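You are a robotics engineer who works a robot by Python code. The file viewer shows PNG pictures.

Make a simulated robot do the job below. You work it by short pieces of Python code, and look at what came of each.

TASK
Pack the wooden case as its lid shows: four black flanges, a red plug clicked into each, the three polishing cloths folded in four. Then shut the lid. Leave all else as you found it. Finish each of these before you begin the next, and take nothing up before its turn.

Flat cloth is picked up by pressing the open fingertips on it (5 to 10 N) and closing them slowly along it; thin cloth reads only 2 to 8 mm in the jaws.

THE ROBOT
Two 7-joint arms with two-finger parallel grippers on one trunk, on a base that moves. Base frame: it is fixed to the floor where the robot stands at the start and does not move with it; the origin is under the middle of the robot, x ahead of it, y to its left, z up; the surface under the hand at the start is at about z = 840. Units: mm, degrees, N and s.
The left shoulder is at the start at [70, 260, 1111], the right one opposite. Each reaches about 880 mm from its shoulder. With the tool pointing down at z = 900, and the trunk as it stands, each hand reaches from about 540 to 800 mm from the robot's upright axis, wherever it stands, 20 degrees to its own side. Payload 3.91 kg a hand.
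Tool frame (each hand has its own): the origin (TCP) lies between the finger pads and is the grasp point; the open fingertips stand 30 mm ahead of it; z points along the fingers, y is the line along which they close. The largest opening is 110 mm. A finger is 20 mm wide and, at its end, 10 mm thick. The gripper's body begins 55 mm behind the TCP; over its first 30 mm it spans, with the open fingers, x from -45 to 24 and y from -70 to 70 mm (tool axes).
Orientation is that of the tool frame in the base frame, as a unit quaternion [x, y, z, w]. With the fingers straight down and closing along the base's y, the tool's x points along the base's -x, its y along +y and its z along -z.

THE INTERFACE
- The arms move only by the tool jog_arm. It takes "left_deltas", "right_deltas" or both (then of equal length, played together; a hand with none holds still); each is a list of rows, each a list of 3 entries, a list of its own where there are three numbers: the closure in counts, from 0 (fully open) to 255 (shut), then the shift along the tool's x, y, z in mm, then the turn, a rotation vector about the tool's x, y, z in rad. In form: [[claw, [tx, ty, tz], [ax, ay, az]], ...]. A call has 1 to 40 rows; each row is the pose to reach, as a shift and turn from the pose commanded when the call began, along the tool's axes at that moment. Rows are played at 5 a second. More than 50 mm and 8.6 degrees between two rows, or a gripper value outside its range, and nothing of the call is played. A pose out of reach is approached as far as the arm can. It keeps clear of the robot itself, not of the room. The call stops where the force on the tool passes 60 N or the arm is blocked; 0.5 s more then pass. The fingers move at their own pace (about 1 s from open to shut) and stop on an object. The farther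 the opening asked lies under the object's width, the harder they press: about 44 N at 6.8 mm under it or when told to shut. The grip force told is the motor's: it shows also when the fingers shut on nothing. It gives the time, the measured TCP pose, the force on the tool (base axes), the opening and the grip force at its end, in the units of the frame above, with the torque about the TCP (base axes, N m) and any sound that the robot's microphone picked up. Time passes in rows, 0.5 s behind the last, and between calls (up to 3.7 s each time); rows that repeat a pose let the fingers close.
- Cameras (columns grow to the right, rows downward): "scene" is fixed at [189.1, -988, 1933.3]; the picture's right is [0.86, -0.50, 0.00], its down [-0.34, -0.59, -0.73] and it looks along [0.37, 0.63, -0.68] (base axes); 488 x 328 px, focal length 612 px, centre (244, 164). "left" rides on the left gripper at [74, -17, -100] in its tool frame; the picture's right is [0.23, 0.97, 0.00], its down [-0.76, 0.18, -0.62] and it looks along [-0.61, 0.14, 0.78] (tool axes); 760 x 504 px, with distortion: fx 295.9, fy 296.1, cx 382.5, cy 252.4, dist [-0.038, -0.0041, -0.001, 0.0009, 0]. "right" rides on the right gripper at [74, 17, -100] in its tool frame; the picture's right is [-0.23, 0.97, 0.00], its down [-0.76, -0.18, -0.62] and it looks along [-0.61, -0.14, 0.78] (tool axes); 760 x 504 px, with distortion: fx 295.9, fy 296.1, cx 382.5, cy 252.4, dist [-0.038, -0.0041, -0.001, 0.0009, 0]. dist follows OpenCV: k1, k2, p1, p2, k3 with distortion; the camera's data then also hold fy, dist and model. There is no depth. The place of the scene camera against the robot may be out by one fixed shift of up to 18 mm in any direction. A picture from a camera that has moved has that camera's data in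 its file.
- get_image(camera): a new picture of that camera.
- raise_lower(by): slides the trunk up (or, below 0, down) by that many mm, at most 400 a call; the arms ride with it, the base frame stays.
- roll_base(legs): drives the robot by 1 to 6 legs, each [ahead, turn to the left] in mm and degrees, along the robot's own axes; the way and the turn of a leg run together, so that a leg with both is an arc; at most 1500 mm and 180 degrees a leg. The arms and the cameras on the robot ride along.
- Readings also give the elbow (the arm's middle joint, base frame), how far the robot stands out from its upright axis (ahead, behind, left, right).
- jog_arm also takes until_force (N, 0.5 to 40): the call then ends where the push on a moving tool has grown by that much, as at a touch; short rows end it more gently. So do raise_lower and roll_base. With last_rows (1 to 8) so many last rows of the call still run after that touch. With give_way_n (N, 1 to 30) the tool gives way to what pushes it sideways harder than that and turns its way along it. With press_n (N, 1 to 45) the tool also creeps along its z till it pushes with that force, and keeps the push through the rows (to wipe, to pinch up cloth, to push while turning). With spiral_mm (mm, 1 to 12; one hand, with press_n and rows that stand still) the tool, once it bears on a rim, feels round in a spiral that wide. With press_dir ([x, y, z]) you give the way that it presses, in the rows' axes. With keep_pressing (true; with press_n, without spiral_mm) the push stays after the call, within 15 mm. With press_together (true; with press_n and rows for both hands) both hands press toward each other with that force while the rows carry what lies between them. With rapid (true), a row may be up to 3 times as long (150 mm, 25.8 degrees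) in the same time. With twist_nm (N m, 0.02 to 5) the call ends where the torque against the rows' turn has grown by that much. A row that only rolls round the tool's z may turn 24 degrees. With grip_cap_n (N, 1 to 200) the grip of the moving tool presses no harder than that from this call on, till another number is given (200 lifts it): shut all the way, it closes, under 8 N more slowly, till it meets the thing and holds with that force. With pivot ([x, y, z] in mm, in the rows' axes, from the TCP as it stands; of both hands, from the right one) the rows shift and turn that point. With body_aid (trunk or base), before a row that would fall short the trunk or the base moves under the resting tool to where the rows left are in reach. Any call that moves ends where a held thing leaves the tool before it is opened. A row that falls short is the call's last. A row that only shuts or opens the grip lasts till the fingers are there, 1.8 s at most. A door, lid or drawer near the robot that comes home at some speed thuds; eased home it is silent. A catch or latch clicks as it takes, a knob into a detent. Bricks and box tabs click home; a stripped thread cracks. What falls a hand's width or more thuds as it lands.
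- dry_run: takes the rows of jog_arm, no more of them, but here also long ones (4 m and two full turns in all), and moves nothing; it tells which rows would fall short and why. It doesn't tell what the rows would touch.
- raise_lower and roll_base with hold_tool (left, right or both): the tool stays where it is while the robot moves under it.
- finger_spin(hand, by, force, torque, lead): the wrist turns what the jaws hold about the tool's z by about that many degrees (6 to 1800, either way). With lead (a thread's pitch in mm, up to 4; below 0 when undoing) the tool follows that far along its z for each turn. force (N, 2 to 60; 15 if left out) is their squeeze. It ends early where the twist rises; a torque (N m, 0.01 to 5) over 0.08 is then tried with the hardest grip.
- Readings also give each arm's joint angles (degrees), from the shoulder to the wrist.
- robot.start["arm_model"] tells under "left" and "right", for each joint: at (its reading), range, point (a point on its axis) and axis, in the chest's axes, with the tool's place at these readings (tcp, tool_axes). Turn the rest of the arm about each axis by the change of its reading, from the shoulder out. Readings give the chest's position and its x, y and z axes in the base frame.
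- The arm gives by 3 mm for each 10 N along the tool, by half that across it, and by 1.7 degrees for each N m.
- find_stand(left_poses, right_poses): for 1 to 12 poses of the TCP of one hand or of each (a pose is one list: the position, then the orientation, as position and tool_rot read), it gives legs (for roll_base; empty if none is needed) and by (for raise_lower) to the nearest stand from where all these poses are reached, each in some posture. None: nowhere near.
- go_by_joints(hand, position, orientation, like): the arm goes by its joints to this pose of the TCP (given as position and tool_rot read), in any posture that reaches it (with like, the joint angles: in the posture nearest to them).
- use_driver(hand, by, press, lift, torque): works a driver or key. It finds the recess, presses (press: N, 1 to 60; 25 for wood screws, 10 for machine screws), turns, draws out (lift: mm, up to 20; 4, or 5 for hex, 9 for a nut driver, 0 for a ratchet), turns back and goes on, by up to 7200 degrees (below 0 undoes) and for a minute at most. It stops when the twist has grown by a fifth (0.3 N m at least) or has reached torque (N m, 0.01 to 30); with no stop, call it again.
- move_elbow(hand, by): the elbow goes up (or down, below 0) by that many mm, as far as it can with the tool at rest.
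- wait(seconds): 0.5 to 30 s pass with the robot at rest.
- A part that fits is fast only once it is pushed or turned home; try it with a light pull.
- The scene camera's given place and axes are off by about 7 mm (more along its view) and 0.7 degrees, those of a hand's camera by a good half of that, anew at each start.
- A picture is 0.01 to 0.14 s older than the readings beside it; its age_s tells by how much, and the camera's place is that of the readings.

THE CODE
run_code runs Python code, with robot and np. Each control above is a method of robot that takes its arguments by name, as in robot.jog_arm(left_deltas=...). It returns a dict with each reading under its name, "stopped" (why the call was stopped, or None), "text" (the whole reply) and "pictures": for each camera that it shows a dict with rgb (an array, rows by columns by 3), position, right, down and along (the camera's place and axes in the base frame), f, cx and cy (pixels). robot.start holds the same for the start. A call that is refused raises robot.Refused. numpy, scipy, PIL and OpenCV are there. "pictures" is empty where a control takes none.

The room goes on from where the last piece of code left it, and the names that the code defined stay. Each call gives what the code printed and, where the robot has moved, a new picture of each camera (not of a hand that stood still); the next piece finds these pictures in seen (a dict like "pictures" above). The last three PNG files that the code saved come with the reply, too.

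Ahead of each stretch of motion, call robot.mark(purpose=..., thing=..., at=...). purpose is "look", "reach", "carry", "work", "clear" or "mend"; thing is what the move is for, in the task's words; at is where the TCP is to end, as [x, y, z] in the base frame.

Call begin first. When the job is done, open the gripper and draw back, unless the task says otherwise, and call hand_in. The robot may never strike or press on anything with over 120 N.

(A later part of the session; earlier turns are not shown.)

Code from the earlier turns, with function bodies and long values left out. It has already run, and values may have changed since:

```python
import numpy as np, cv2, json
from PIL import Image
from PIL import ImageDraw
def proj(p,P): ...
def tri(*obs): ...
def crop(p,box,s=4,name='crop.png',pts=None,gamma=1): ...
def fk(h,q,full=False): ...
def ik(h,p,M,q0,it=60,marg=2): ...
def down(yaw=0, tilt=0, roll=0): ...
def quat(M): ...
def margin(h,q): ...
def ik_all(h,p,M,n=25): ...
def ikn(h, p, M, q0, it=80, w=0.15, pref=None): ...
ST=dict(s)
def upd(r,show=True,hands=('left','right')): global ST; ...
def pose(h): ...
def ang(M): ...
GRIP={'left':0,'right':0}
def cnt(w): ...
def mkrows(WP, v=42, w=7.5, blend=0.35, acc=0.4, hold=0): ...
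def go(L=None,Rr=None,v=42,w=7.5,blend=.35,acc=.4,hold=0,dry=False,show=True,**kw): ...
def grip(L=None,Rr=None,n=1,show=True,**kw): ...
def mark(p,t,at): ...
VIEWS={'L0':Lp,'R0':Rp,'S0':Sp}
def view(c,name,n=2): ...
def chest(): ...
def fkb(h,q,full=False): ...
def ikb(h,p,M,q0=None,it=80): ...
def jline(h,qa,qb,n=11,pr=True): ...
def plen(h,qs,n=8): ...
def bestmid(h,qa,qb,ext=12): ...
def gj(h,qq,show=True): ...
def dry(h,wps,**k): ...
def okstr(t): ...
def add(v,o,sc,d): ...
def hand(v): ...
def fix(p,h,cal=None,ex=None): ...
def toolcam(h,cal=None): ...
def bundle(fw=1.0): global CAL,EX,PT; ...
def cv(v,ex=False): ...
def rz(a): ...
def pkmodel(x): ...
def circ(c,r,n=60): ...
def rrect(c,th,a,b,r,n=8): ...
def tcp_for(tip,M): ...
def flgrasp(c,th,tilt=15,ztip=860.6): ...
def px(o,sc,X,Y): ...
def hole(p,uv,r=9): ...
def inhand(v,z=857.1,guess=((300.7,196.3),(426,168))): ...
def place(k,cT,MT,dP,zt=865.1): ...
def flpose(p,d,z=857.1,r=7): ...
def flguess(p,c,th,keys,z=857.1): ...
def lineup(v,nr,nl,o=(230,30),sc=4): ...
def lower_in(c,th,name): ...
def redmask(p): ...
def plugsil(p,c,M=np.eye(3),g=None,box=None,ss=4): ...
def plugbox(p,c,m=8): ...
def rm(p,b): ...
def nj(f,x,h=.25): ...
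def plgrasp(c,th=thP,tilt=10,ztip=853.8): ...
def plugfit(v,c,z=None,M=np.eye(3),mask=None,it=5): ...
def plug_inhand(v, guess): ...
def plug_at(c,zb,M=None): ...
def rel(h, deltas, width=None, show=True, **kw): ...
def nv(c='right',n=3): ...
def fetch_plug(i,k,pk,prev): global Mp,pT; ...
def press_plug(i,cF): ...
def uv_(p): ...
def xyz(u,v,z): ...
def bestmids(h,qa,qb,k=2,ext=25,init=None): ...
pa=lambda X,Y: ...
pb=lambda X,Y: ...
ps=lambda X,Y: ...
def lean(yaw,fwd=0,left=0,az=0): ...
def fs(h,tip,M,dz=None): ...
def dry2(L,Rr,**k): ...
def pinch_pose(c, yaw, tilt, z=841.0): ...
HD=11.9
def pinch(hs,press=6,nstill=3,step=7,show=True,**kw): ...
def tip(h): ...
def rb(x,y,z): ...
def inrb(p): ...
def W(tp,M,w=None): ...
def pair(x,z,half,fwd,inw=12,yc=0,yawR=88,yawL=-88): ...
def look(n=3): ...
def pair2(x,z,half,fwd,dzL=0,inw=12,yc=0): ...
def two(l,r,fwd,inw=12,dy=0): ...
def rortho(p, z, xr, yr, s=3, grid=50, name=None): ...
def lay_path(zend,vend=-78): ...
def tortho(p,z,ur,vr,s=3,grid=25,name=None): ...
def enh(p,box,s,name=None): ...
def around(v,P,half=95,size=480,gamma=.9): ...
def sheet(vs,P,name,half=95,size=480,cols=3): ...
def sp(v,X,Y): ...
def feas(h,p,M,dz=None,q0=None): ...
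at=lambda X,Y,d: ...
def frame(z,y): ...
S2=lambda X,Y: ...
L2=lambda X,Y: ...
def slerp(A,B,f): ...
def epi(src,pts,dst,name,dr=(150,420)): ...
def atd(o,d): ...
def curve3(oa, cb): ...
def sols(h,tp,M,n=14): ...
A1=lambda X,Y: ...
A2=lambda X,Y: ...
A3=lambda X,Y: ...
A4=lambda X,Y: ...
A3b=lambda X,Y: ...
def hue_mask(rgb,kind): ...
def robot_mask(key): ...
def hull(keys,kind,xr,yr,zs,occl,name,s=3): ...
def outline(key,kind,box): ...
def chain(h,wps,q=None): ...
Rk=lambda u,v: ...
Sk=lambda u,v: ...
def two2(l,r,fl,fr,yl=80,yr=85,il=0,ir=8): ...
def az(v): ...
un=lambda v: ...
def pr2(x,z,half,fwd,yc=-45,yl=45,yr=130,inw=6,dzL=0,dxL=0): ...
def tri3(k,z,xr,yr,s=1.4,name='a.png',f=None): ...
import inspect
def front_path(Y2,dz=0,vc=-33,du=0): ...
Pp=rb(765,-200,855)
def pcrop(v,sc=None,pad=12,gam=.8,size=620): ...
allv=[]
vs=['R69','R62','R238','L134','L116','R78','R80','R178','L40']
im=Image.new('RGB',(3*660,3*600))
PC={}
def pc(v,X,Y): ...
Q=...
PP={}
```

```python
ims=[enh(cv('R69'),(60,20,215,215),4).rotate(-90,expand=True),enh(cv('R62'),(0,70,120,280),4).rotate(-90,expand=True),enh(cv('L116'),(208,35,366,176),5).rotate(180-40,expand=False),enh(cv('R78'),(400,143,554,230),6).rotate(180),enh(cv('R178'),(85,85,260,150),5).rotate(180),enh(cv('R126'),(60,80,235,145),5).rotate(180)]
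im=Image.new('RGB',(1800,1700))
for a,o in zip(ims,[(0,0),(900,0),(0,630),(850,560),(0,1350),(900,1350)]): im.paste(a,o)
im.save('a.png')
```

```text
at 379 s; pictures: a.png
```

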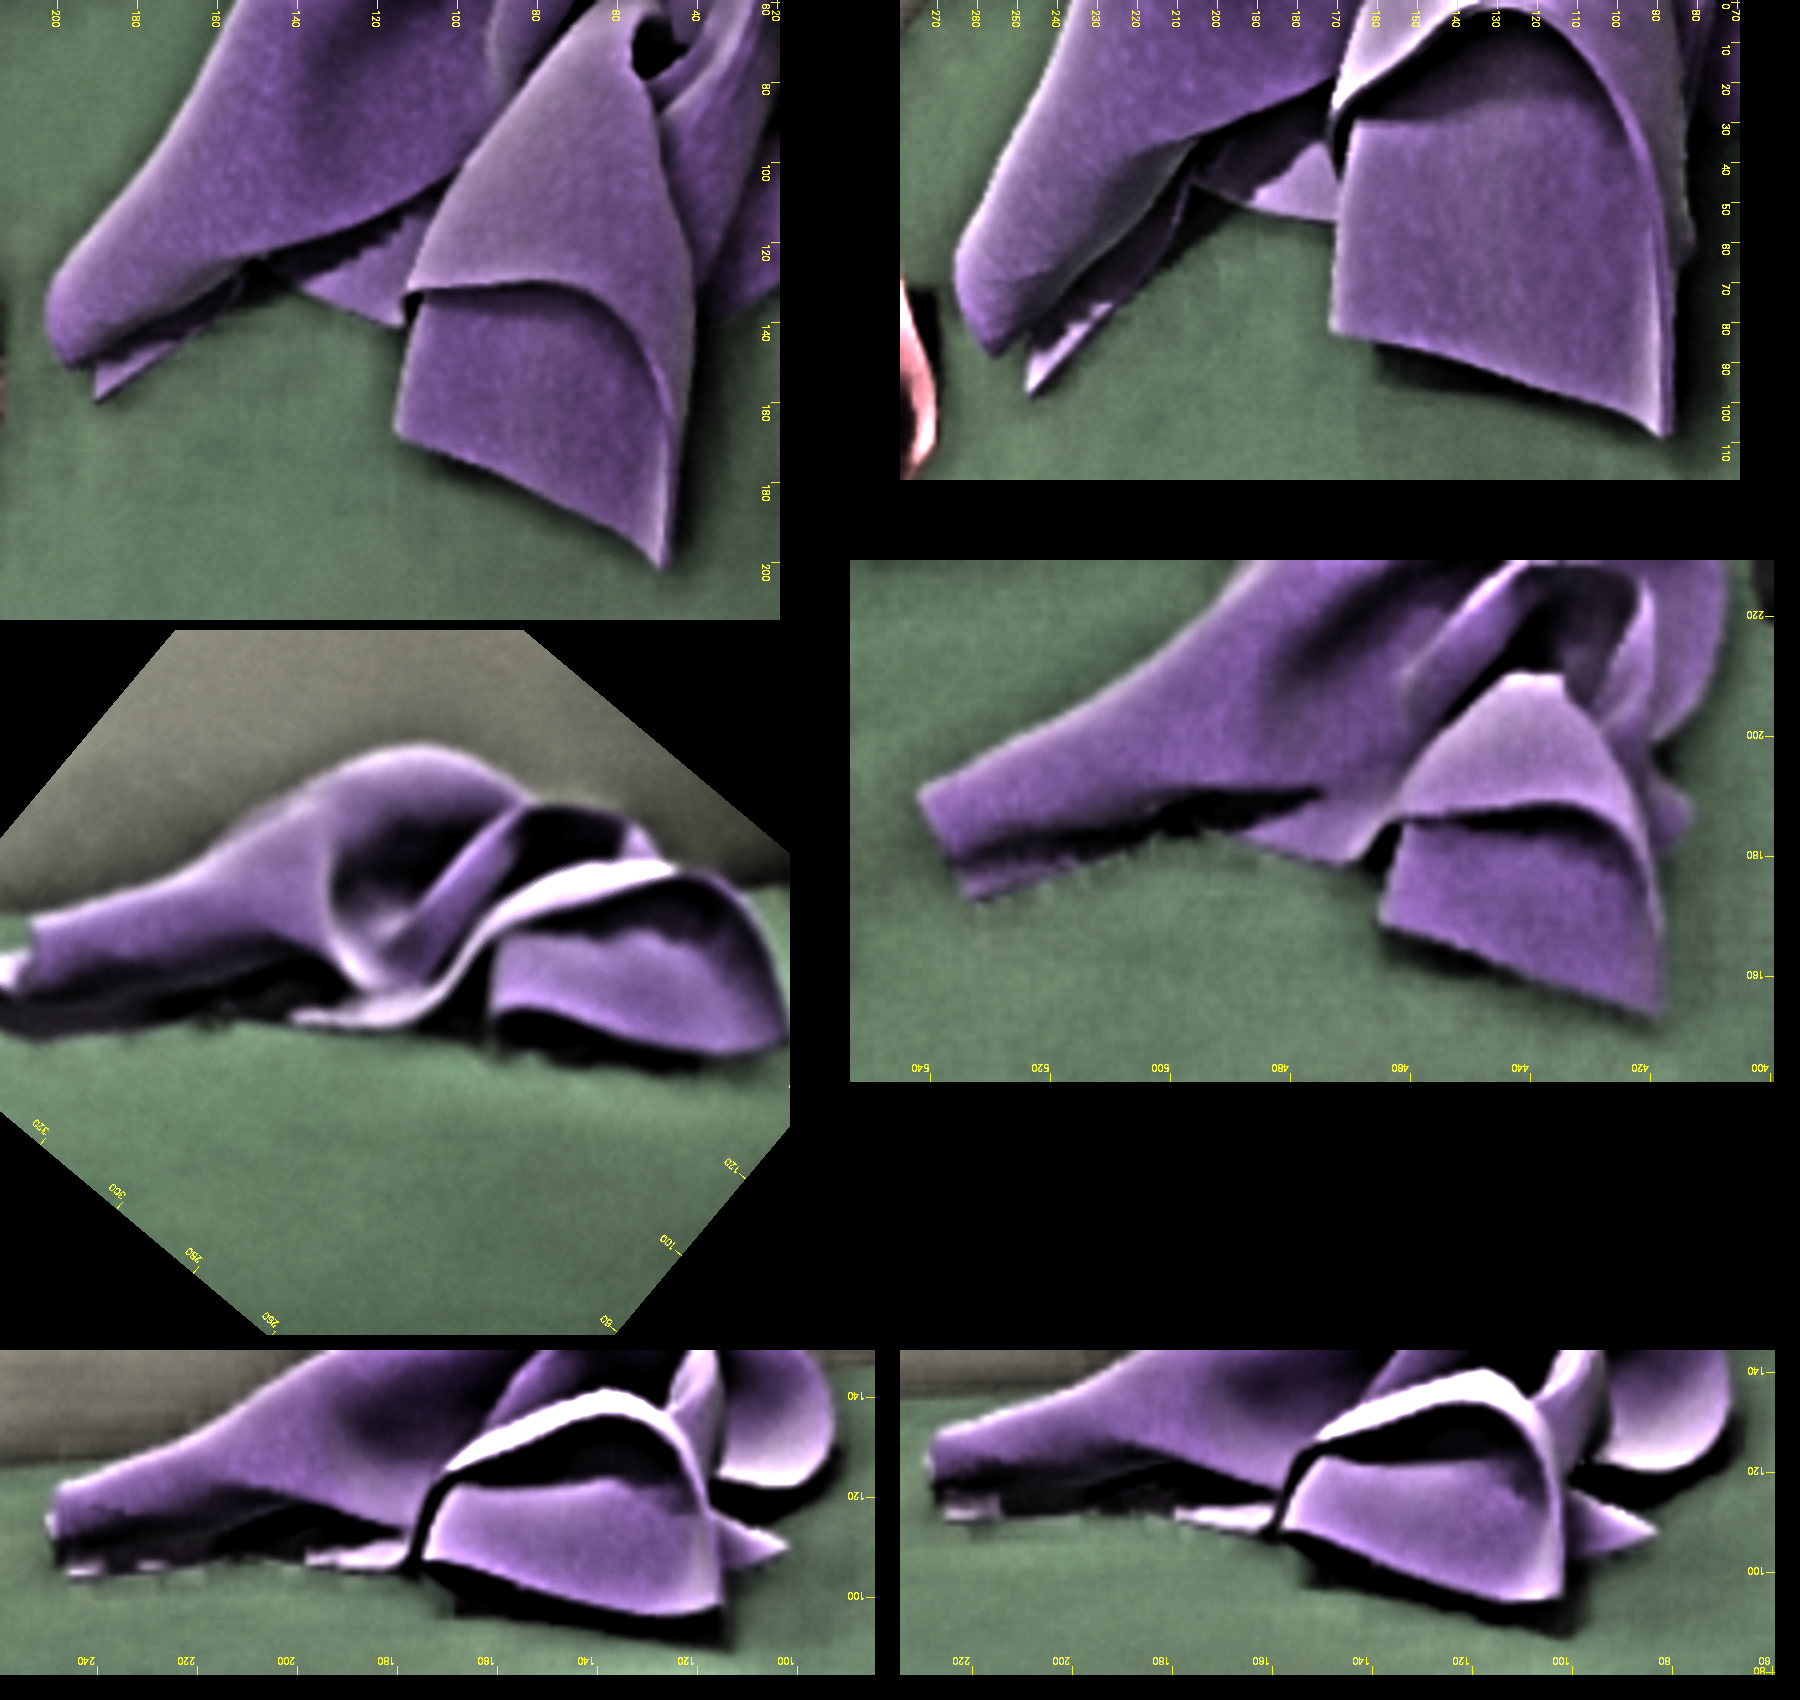

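```python
print([l for l in ST['text'].split('\n') if 'stand' in l])
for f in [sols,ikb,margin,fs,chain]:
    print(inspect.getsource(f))
def tl(yaw,tilt): return down(yaw,tilt)
for hd in(11.9,6,3,0,-3):
    B=rz(11.9-hd)@np.array([818,-148,843.]);
    for azm in(-10,-25,-40):
        for tilt in(30,40,50):
            M=down(azm+HD,tilt)
            P=[W(rb(B[0]-60,B[1]+50,930),M),W(rb(*B),M)]
            s=dry('left',P)
            print(hd,B[:2].round(),azm,tilt,'OK' if 'every row' in s else s[s.find('('):][:150])
```

```text
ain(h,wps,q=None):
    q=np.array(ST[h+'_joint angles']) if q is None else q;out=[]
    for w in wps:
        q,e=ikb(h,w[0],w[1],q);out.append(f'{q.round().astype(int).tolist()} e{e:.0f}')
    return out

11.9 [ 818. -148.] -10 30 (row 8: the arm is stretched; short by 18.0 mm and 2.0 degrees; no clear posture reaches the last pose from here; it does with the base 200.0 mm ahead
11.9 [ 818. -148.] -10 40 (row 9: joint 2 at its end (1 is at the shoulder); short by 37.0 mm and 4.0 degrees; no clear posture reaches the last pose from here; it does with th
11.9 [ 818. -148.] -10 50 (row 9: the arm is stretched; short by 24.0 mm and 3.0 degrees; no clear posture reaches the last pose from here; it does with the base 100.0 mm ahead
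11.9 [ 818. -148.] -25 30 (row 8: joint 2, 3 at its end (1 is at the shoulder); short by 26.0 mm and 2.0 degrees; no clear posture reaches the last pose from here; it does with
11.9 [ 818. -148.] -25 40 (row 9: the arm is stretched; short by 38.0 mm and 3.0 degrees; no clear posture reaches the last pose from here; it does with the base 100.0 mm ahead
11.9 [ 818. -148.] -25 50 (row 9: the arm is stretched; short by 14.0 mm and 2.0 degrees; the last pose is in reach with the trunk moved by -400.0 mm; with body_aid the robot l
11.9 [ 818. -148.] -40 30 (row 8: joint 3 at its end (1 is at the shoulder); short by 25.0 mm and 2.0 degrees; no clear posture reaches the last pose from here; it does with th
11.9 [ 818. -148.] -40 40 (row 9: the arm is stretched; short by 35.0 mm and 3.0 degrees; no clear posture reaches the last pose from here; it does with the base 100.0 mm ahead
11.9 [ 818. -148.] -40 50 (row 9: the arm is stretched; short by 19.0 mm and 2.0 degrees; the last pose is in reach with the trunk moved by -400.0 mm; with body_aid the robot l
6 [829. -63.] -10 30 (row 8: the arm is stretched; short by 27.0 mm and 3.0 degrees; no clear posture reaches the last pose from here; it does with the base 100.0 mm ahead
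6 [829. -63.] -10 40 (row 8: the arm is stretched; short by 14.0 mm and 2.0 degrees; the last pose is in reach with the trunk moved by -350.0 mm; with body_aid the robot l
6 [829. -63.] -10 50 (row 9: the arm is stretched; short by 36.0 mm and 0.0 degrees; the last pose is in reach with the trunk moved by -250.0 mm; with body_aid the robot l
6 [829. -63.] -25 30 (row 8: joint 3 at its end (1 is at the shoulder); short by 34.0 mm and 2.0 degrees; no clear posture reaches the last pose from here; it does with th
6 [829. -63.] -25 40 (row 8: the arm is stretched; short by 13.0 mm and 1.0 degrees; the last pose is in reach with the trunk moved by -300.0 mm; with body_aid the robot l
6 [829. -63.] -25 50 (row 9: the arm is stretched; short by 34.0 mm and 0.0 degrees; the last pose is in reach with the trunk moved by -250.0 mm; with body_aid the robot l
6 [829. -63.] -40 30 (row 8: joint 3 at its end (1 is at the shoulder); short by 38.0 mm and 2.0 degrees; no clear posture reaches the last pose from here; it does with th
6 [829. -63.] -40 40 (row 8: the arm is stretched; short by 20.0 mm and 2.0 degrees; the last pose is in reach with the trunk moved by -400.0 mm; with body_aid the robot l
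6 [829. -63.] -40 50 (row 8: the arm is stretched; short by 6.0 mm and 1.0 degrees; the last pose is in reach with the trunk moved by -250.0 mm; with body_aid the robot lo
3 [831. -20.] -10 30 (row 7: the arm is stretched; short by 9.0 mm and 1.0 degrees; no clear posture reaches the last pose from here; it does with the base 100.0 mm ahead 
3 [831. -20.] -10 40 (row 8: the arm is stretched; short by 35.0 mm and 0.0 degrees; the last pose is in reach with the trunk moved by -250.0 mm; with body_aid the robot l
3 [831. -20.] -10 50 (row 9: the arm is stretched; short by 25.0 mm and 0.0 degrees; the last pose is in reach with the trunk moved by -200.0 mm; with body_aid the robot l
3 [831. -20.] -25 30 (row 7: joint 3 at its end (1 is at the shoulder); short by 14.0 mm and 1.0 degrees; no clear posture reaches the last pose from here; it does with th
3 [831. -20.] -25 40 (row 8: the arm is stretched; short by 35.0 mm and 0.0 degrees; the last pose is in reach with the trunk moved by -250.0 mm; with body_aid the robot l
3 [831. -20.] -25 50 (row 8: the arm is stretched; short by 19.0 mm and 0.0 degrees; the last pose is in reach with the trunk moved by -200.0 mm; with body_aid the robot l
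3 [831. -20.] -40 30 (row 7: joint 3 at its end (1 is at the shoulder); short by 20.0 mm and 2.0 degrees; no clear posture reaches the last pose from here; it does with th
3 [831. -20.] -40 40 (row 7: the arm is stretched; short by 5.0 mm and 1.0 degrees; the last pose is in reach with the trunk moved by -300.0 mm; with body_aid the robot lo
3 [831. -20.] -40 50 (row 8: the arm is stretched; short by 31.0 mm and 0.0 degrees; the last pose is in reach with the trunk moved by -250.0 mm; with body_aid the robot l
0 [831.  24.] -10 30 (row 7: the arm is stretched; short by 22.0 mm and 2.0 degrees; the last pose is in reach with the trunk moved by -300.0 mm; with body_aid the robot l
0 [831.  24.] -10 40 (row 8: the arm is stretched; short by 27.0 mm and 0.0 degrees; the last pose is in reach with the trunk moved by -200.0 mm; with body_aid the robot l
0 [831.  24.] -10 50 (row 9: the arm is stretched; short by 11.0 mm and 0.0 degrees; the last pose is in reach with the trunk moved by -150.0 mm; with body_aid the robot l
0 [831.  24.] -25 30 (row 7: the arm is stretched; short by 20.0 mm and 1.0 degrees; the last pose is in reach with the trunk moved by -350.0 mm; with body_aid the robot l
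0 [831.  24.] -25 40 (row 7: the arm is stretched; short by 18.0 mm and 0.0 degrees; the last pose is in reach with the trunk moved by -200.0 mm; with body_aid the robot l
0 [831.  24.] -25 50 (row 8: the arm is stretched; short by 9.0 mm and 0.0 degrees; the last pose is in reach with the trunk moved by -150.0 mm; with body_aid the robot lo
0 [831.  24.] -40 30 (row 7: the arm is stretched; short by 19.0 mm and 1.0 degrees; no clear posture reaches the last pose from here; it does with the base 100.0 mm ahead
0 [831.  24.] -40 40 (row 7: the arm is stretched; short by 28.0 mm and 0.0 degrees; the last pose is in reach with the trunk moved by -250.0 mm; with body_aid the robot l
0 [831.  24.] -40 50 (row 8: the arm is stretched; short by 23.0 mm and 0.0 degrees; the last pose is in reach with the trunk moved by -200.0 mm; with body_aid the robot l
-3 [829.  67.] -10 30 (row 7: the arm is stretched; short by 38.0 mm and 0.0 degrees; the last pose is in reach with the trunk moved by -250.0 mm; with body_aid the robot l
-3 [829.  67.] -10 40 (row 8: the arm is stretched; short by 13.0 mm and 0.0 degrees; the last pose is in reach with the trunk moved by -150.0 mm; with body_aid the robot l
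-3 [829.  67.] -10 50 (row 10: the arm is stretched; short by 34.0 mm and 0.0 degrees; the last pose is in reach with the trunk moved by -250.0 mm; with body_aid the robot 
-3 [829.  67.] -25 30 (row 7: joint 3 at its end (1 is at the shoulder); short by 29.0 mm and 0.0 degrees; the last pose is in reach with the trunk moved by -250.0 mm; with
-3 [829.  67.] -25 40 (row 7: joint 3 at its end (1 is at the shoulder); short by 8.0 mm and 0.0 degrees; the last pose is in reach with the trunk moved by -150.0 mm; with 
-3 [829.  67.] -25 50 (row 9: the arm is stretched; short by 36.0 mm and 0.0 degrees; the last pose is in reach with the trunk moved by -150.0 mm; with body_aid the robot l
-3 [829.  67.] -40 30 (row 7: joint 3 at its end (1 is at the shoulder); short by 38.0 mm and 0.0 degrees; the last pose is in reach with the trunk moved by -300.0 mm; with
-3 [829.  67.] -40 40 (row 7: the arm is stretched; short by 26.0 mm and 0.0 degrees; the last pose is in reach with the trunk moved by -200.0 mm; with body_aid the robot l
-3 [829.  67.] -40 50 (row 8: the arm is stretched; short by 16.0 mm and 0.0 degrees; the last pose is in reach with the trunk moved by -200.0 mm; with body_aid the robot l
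at 379 s; pictures: scene
```

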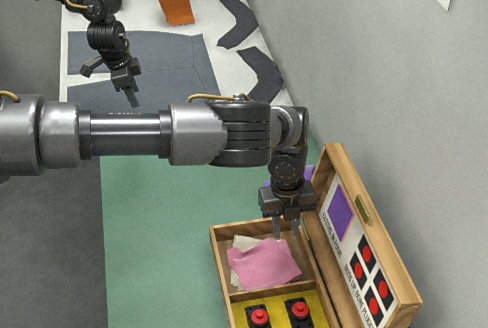

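```python
print([ (k,ST[k]) for k in ST if 'stand' in k])
def MA(yaw,f,l=0): return lean(yaw+HD,f,l,HD)
for f in (10,15,20,25):
    P=[W(rb(615,-290,955),MA(212,f*.6),40),W(rb(680,-213,905),MA(177,f),46),W(rb(697,-213,843),MA(177,f),46),W(rb(660,-180,890),MA(170,f)),W(rb(580,-100,900),MA(165,10,5)),W(rb(500,-60,900),MA(170,3,8))]
    print(f,dry('right',P)[:260])
```

```text
[('stands out', [650.0, 280.0, 460.0, 550.0])]
10 [19] every row is in reach
15 [19] every row is in reach
20 [20] every row is in reach
25 [20] every row is in reach
at 379 s; pictures: scene
```

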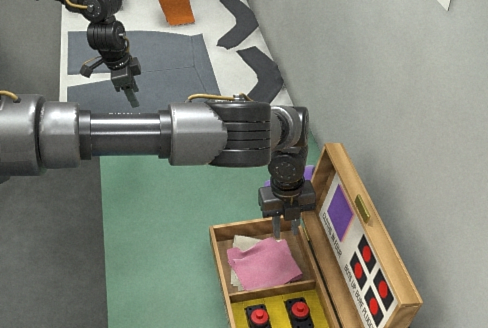

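```python
P=[W(rb(612,-295,958),MA(213,7),40),W(rb(686,-213,905),MA(177,12),44)]
s=dry('right',P);assert 'every row' in s,s
mark('reach','purple polishing cloth',P[-1][0])
go(Rr=P,v=36)
k=look()
tri3(k[1:],852,(640,900),(-320,-60),2.6,'a.png')
enh(cv(k[1]),(200,0,560,300),3,'b.png');
```

```text
t 381.4 stopped: None ["right joints allow a turn about the tool's z of: [360.0, -150.0]"] chest [65.3, 7.0, 1408.8]
  right [774.5, -61.3, 934.7] ypr [-171.4, -12.3, -0.6] F [0.4, 0.4, 0.2] T [-0.06, 0.06, -0.01] w 42.4 g 0.0 q [73, 11, -105, 40, -55, -4, -55]
['L267', 'R268', 'S269']
at 381 s; pictures: scene, right, a.png, b.png
```

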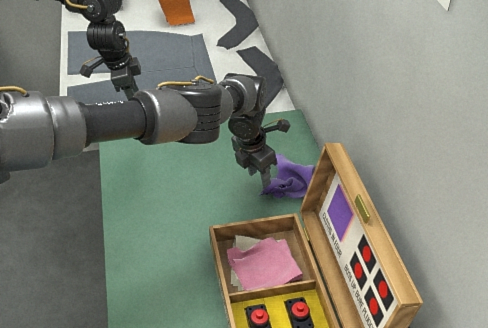

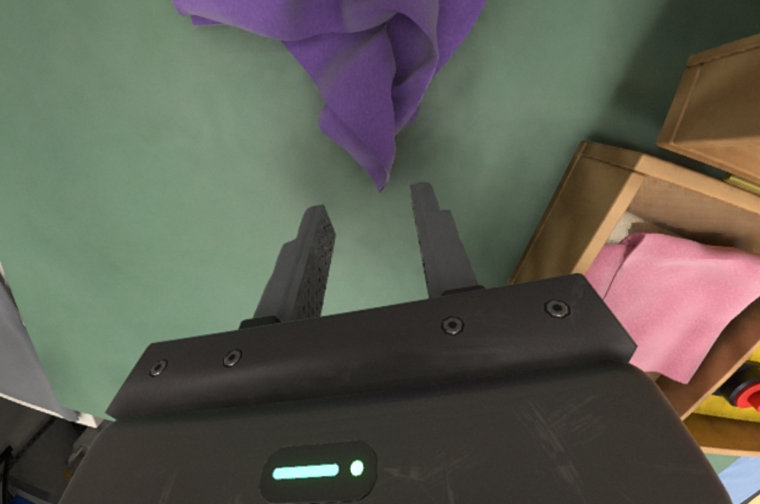

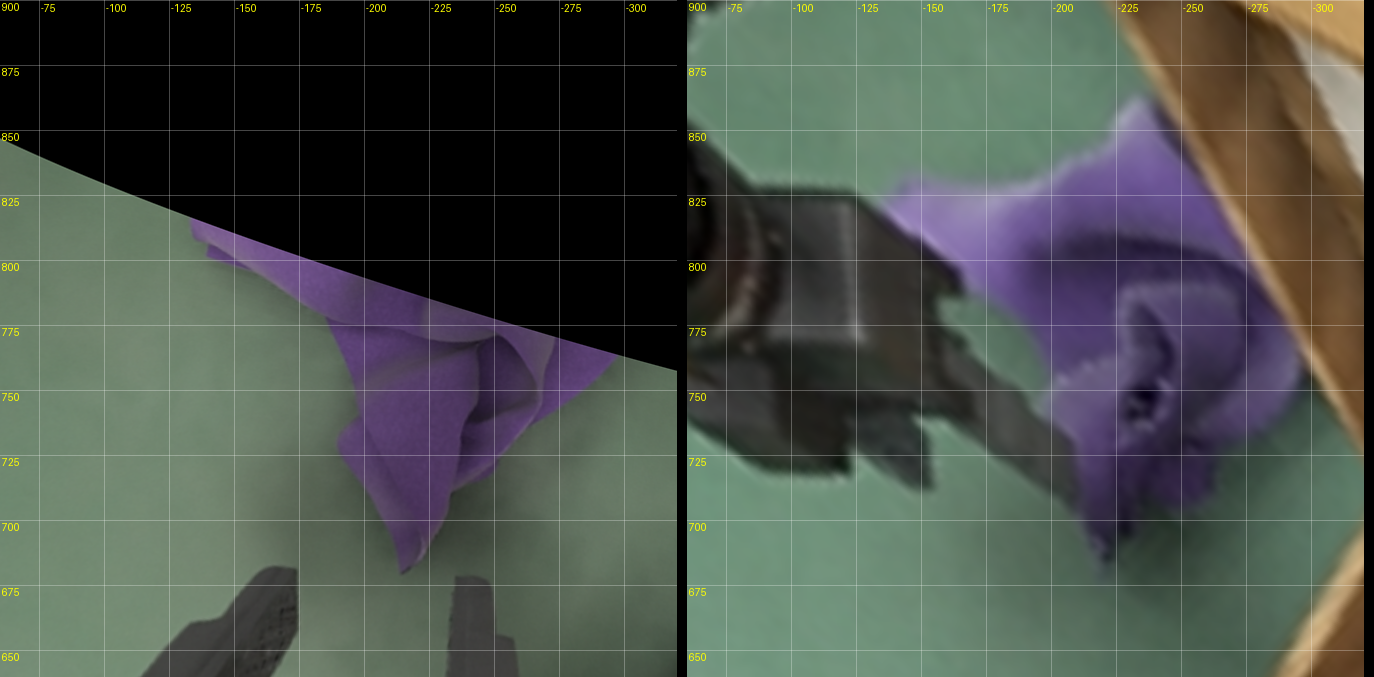

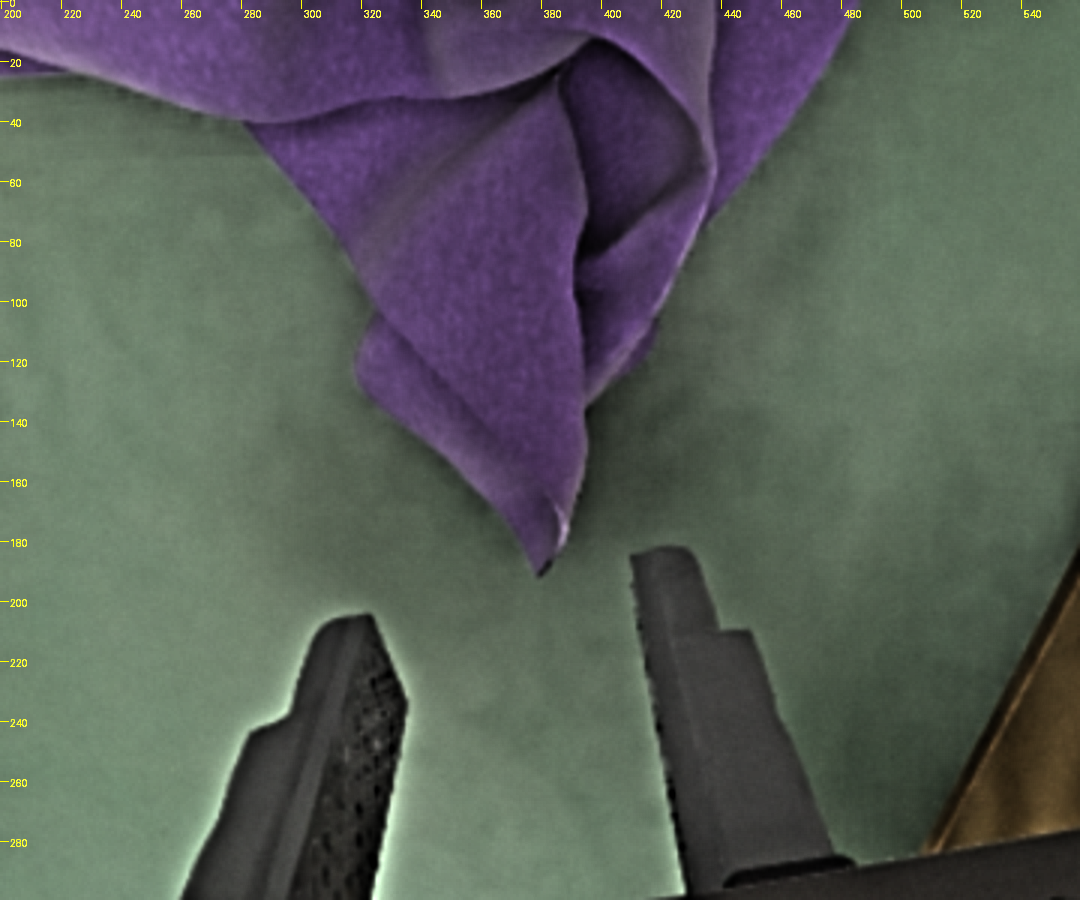

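```python
M=MA(177,12)
P=[W(rb(696,-216,860),M,44),W(rb(697,-216,844.5),M,44)]
s=dry('right',P);assert 'every row' in s,s
mark('reach','purple polishing cloth',P[-1][0])
go(Rr=P,v=[24,10],show=False)
rows=[[int(c),[0,0,0],[0,0,0]] for c in np.linspace(GRIP['right'],255,5)[1:]]+[[255,[0,0,0],[0,0,0]]]
upd(robot.jog_arm(right_deltas=rows),True,('right',));GRIP['right']=255
k=look()
enh(cv(k[1]),(200,0,560,300),3,'b.png');
```

```text
t 390.1 stopped: None ["right joints allow a turn about the tool's z of: [0.0, -60.0]"] chest [65.3, 6.7, 1409.3]
  right [785.1, -61.8, 874.5] ypr [-170.8, -11.6, -0.7] F [0.1, -0.1, 0.4] T [0.01, 0.03, 0.0] w 1.9 g 44.2 q [66, -3, -148, 14, -32, 31, -33]
['L270', 'R271', 'S272']
at 390 s; pictures: scene, right, b.png
```

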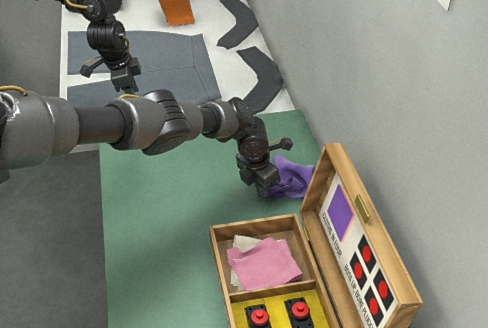

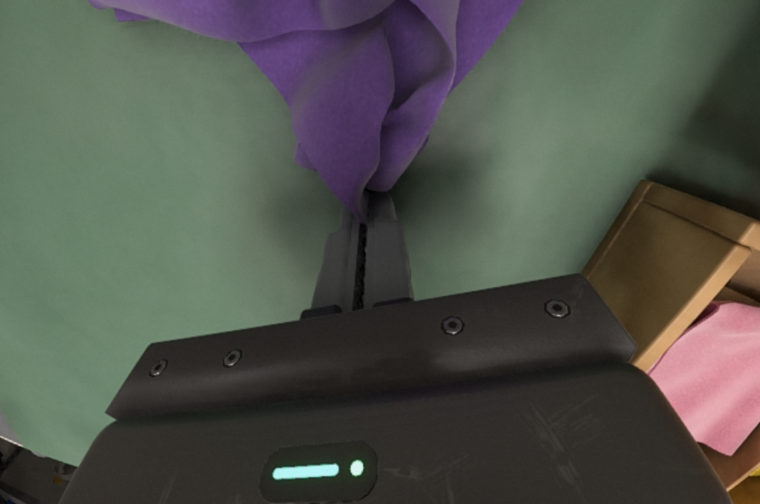

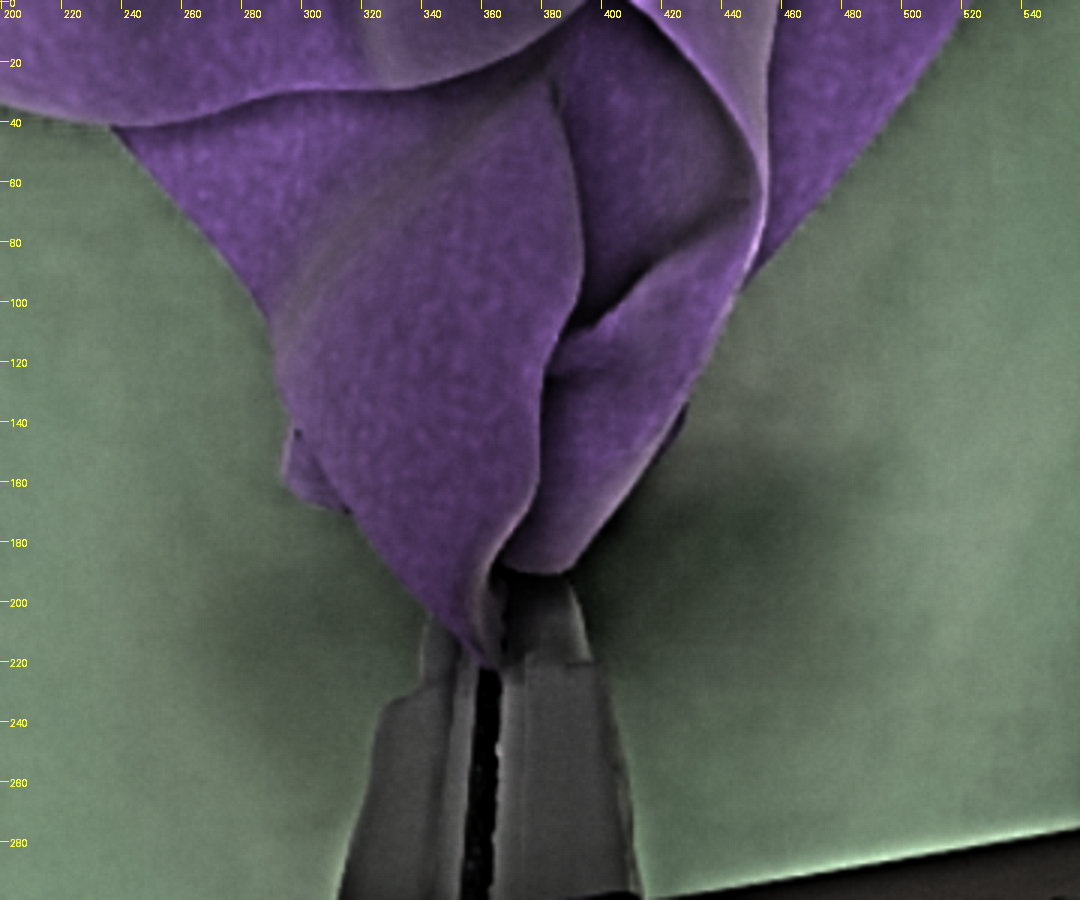

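```python
PR=[W(rb(672,-195,878),MA(173,12)),W(rb(600,-118,900),MA(166,9,3)),W(rb(510,-78,900),MA(168,4,5))]
PL=[W(rb(602,183,973),MA(-42,15),46),W(rb(606,172,965),MA(-62,14),46),W(rb(610,160,958),MA(-80,13),46)]
s=dry2(PL,PR);print(s);assert 'fall short' not in s
mark('work','purple polishing cloth',PR[-1][0])
go(L=PL,Rr=PR,v=[16,22,22])
k=look()
tri3(k,850,(460,900),(-320,80),1.45,'a.png')
```

```text
[9] every row is in reach
t 393.4 stopped: None ["left joints allow a turn about the tool's z of: [260.0, -120.0]", "right joints allow a turn about the tool's z of: [200.0, -180.0]"] chest [65.4, 6.4, 1409.8]
  left [622.9, 287.8, 987.2] ypr [-68.3, 2.3, 13.0] F [0.2, -0.2, 0.2] T [0.0, 0.05, 0.01] w 46.4 g 0.0 q [79, 18, -105, 76, -63, -17, 68]
  right [579.4, 33.2, 928.6] ypr [179.7, -3.1, -5.7] F [0.4, 0.2, -0.1] T [-0.06, 0.05, 0.04] w 1.9 g 43.9 q [70, 12, -103, 81, -64, -18, -12]
['L273', 'R274', 'S275']
at 393 s; pictures: scene, right, left, a.png
```

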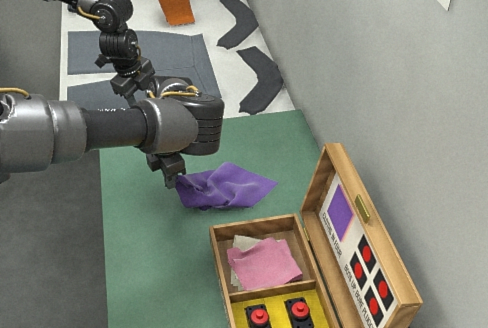

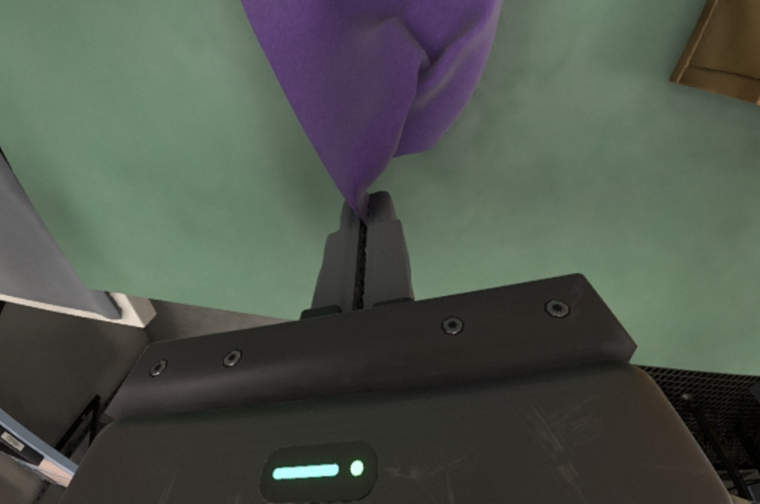

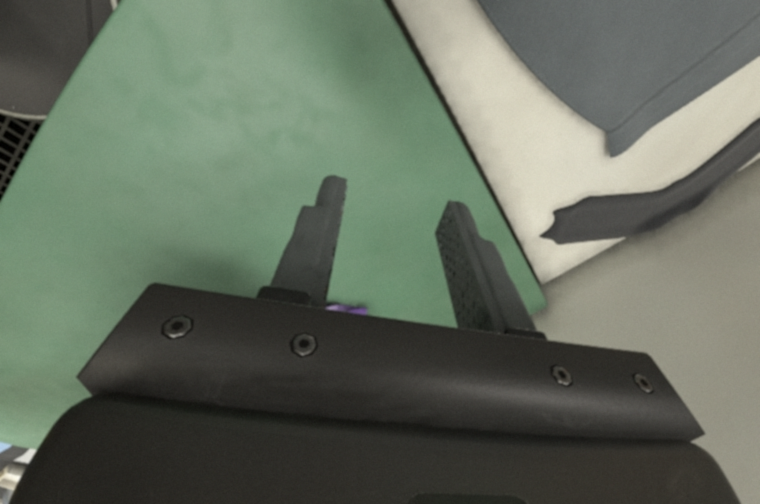

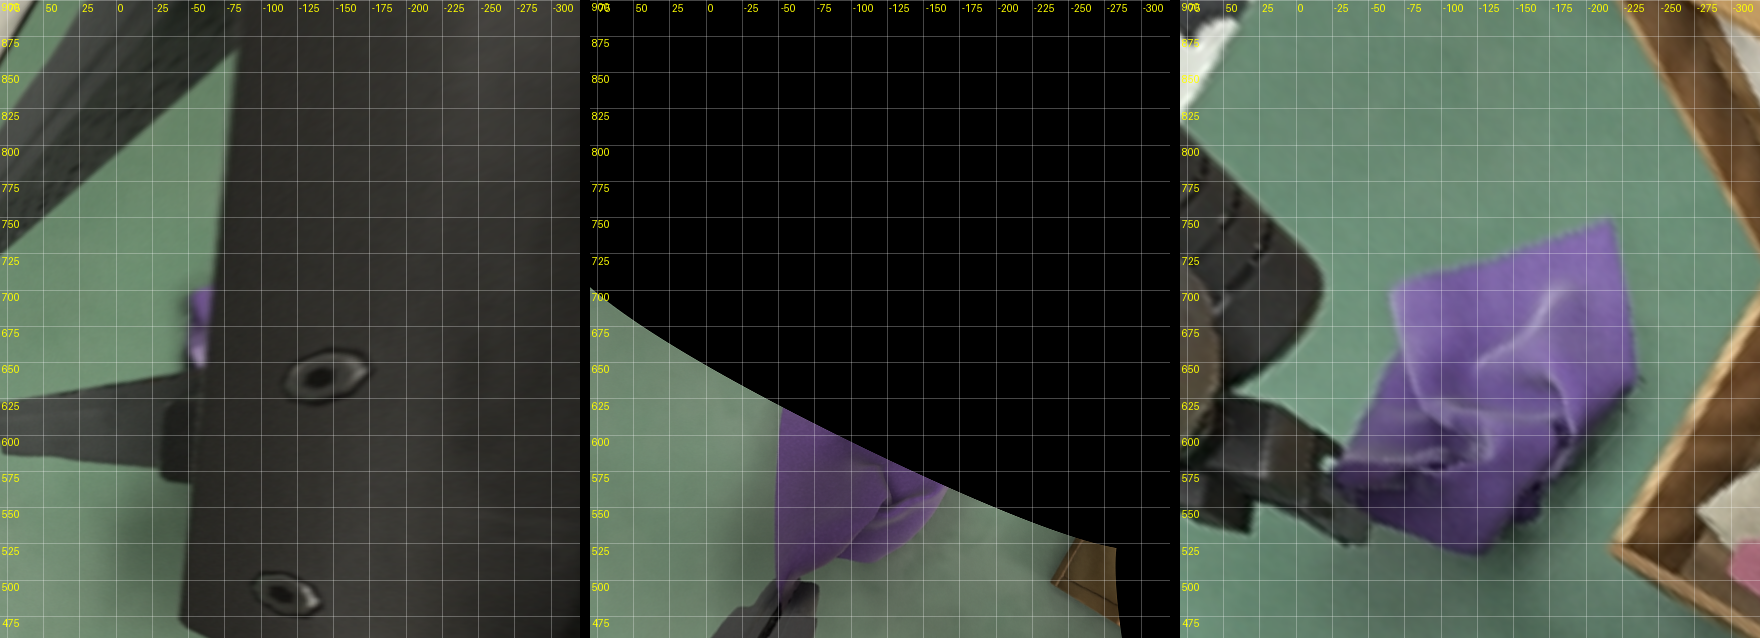

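```python
a=enh(cv('S275'),(165,150,290,222),12);b=enh(cv('L273'),(315,290,385,325),10)
im=Image.new('RGB',(1500,1230));im.paste(a,(0,0));im.paste(b,(0,870));im.save('a.png')
```

```text
at 393 s; pictures: a.png
```

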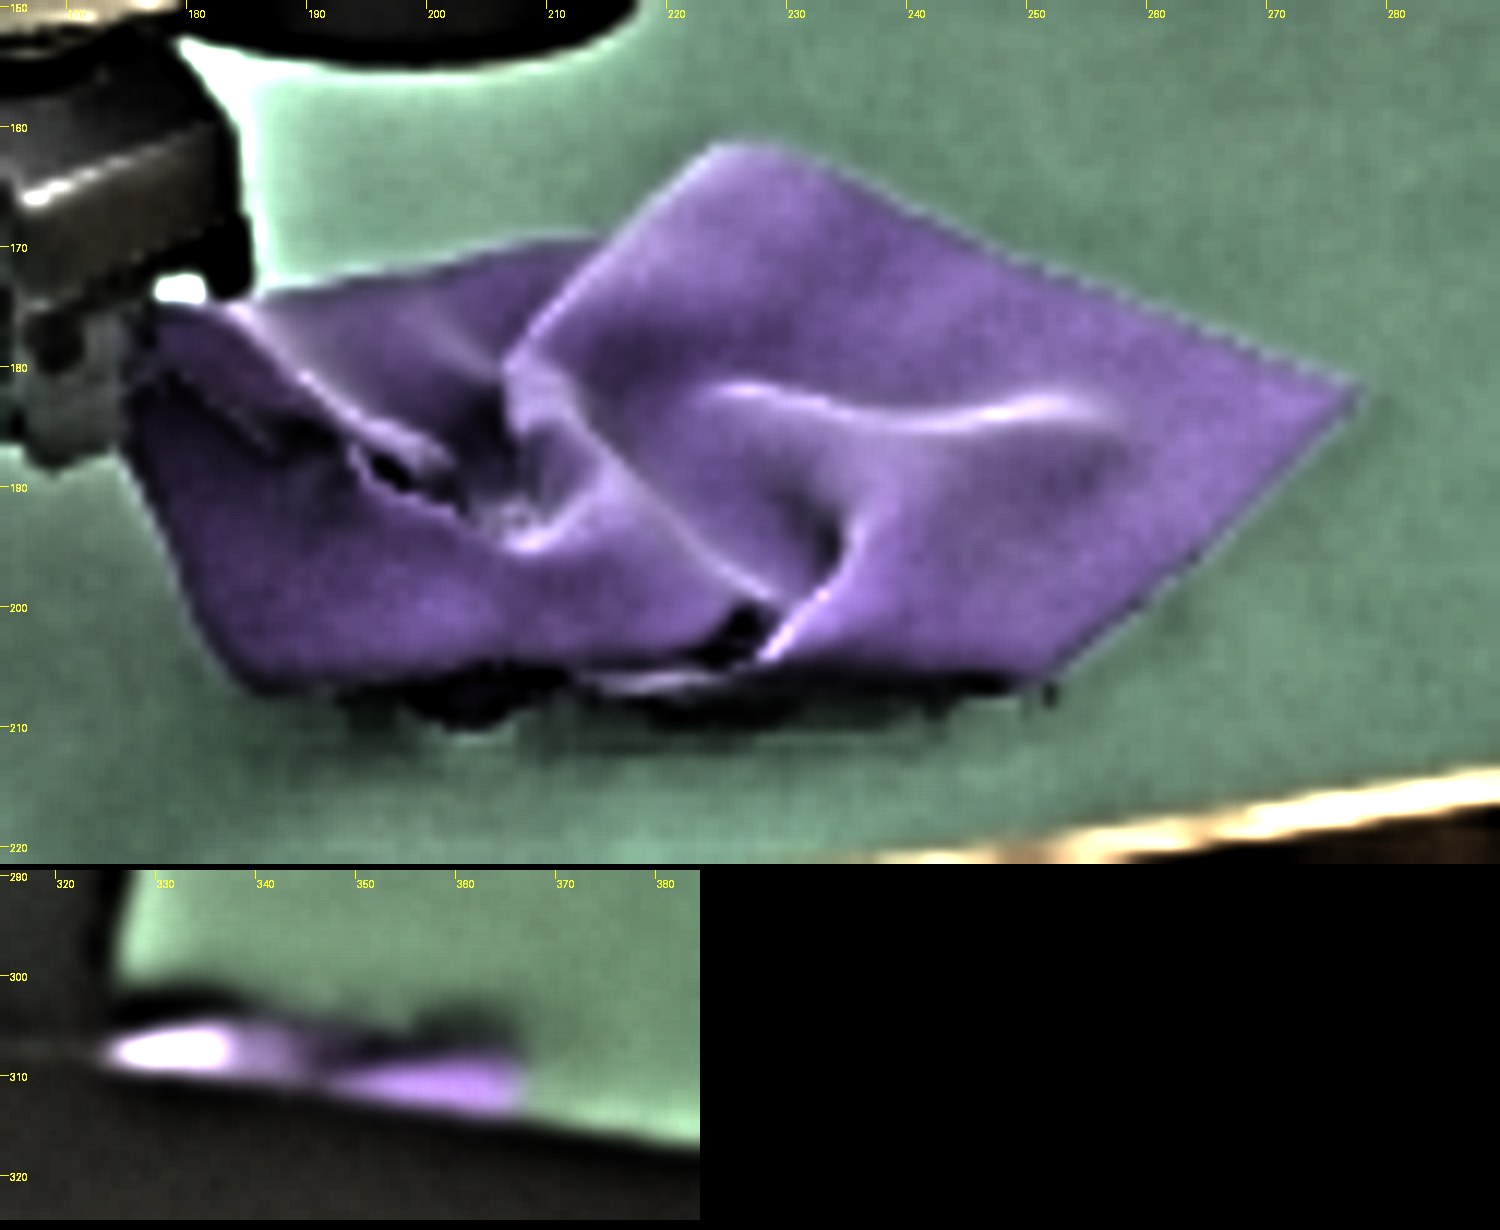

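```python
for B in((690,-62),(680,-50),(670,-35)):
  for f,l in((10,-10),(18,-18),(25,-20),(25,-30)):
    P=[W(rb(655,25,935),MA(-72,18,-18),46),W(rb(*B,844),MA(-72,f,l),46)]
    s=dry('left',P);print(B,f,l,'OK' if 'every row' in s else s[s.find('('):][:170])
```

```text
(690, -62) 10 -10 (row 7: joint 3 at its end (1 is at the shoulder); short by 24.0 mm and 2.0 degrees; the last pose is in reach with the trunk moved by -150.0 mm; with body_aid the robot 
(690, -62) 18 -18 (row 8: joint 3 at its end (1 is at the shoulder); short by 25.0 mm and 0.0 degrees; the last pose is in reach with the trunk moved by -50.0 mm; with body_aid the robot l
(690, -62) 25 -20 (row 8: the arm is stretched; short by 8.0 mm and 0.0 degrees; the last pose is in reach with the trunk moved by -150.0 mm; with body_aid the robot looks for a place from
(690, -62) 25 -30 (row 8: the arm is stretched; short by 8.0 mm and 1.0 degrees; the last pose is in reach with the trunk moved by -150.0 mm; with body_aid the robot looks for a place from
(680, -50) 10 -10 (row 7: joint 3 at its end (1 is at the shoulder); short by 14.0 mm and 1.0 degrees; the last pose is in reach with the trunk moved by -100.0 mm; with body_aid the robot 
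(680, -50) 18 -18 (row 8: joint 3 at its end (1 is at the shoulder); short by 10.0 mm and 0.0 degrees; the last pose is in reach with the trunk moved by -150.0 mm; with body_aid the robot 
(680, -50) 25 -20 OK
(680, -50) 25 -30 OK
(670, -35) 10 -10 (row 7: the arm is stretched; short by 6.0 mm and 1.0 degrees; the last pose is in reach with the trunk moved by -50.0 mm; with body_aid the robot looks for a place from 
(670, -35) 18 -18 OK
(670, -35) 25 -20 OK
(670, -35) 25 -30 OK
at 393 s; pictures: scene
```

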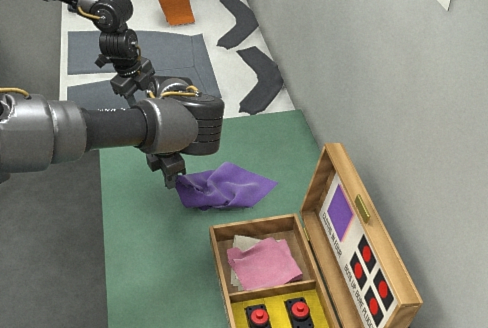

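```python
P=[W(rb(660,15,925),MA(-74,16,-20),46)]
s=dry('left',P);assert 'every row' in s,s
mark('reach','purple polishing cloth',P[-1][0])
go(L=P,v=34)
k=look()
tri3([k[0],k[2]],850,(460,800),(-280,40),2.6,'a.png')
enh(cv(k[0]),(200,130,560,330),4,'b.png');
```

```text
t 395.2 stopped: None ["left joints allow a turn about the tool's z of: [260.0, -210.0]"] chest [65.2, 6.8, 1409.8]
  left [698.2, 166.3, 951.4] ypr [-67.1, 22.9, 10.7] F [0.3, 0.3, 0.1] T [-0.04, 0.06, -0.02] w 46.4 g 0.1 q [70, 6, -98, 52, -45, -6, 56]
['L276', 'R277', 'S278']
at 395 s; pictures: scene, left, a.png, b.png
```

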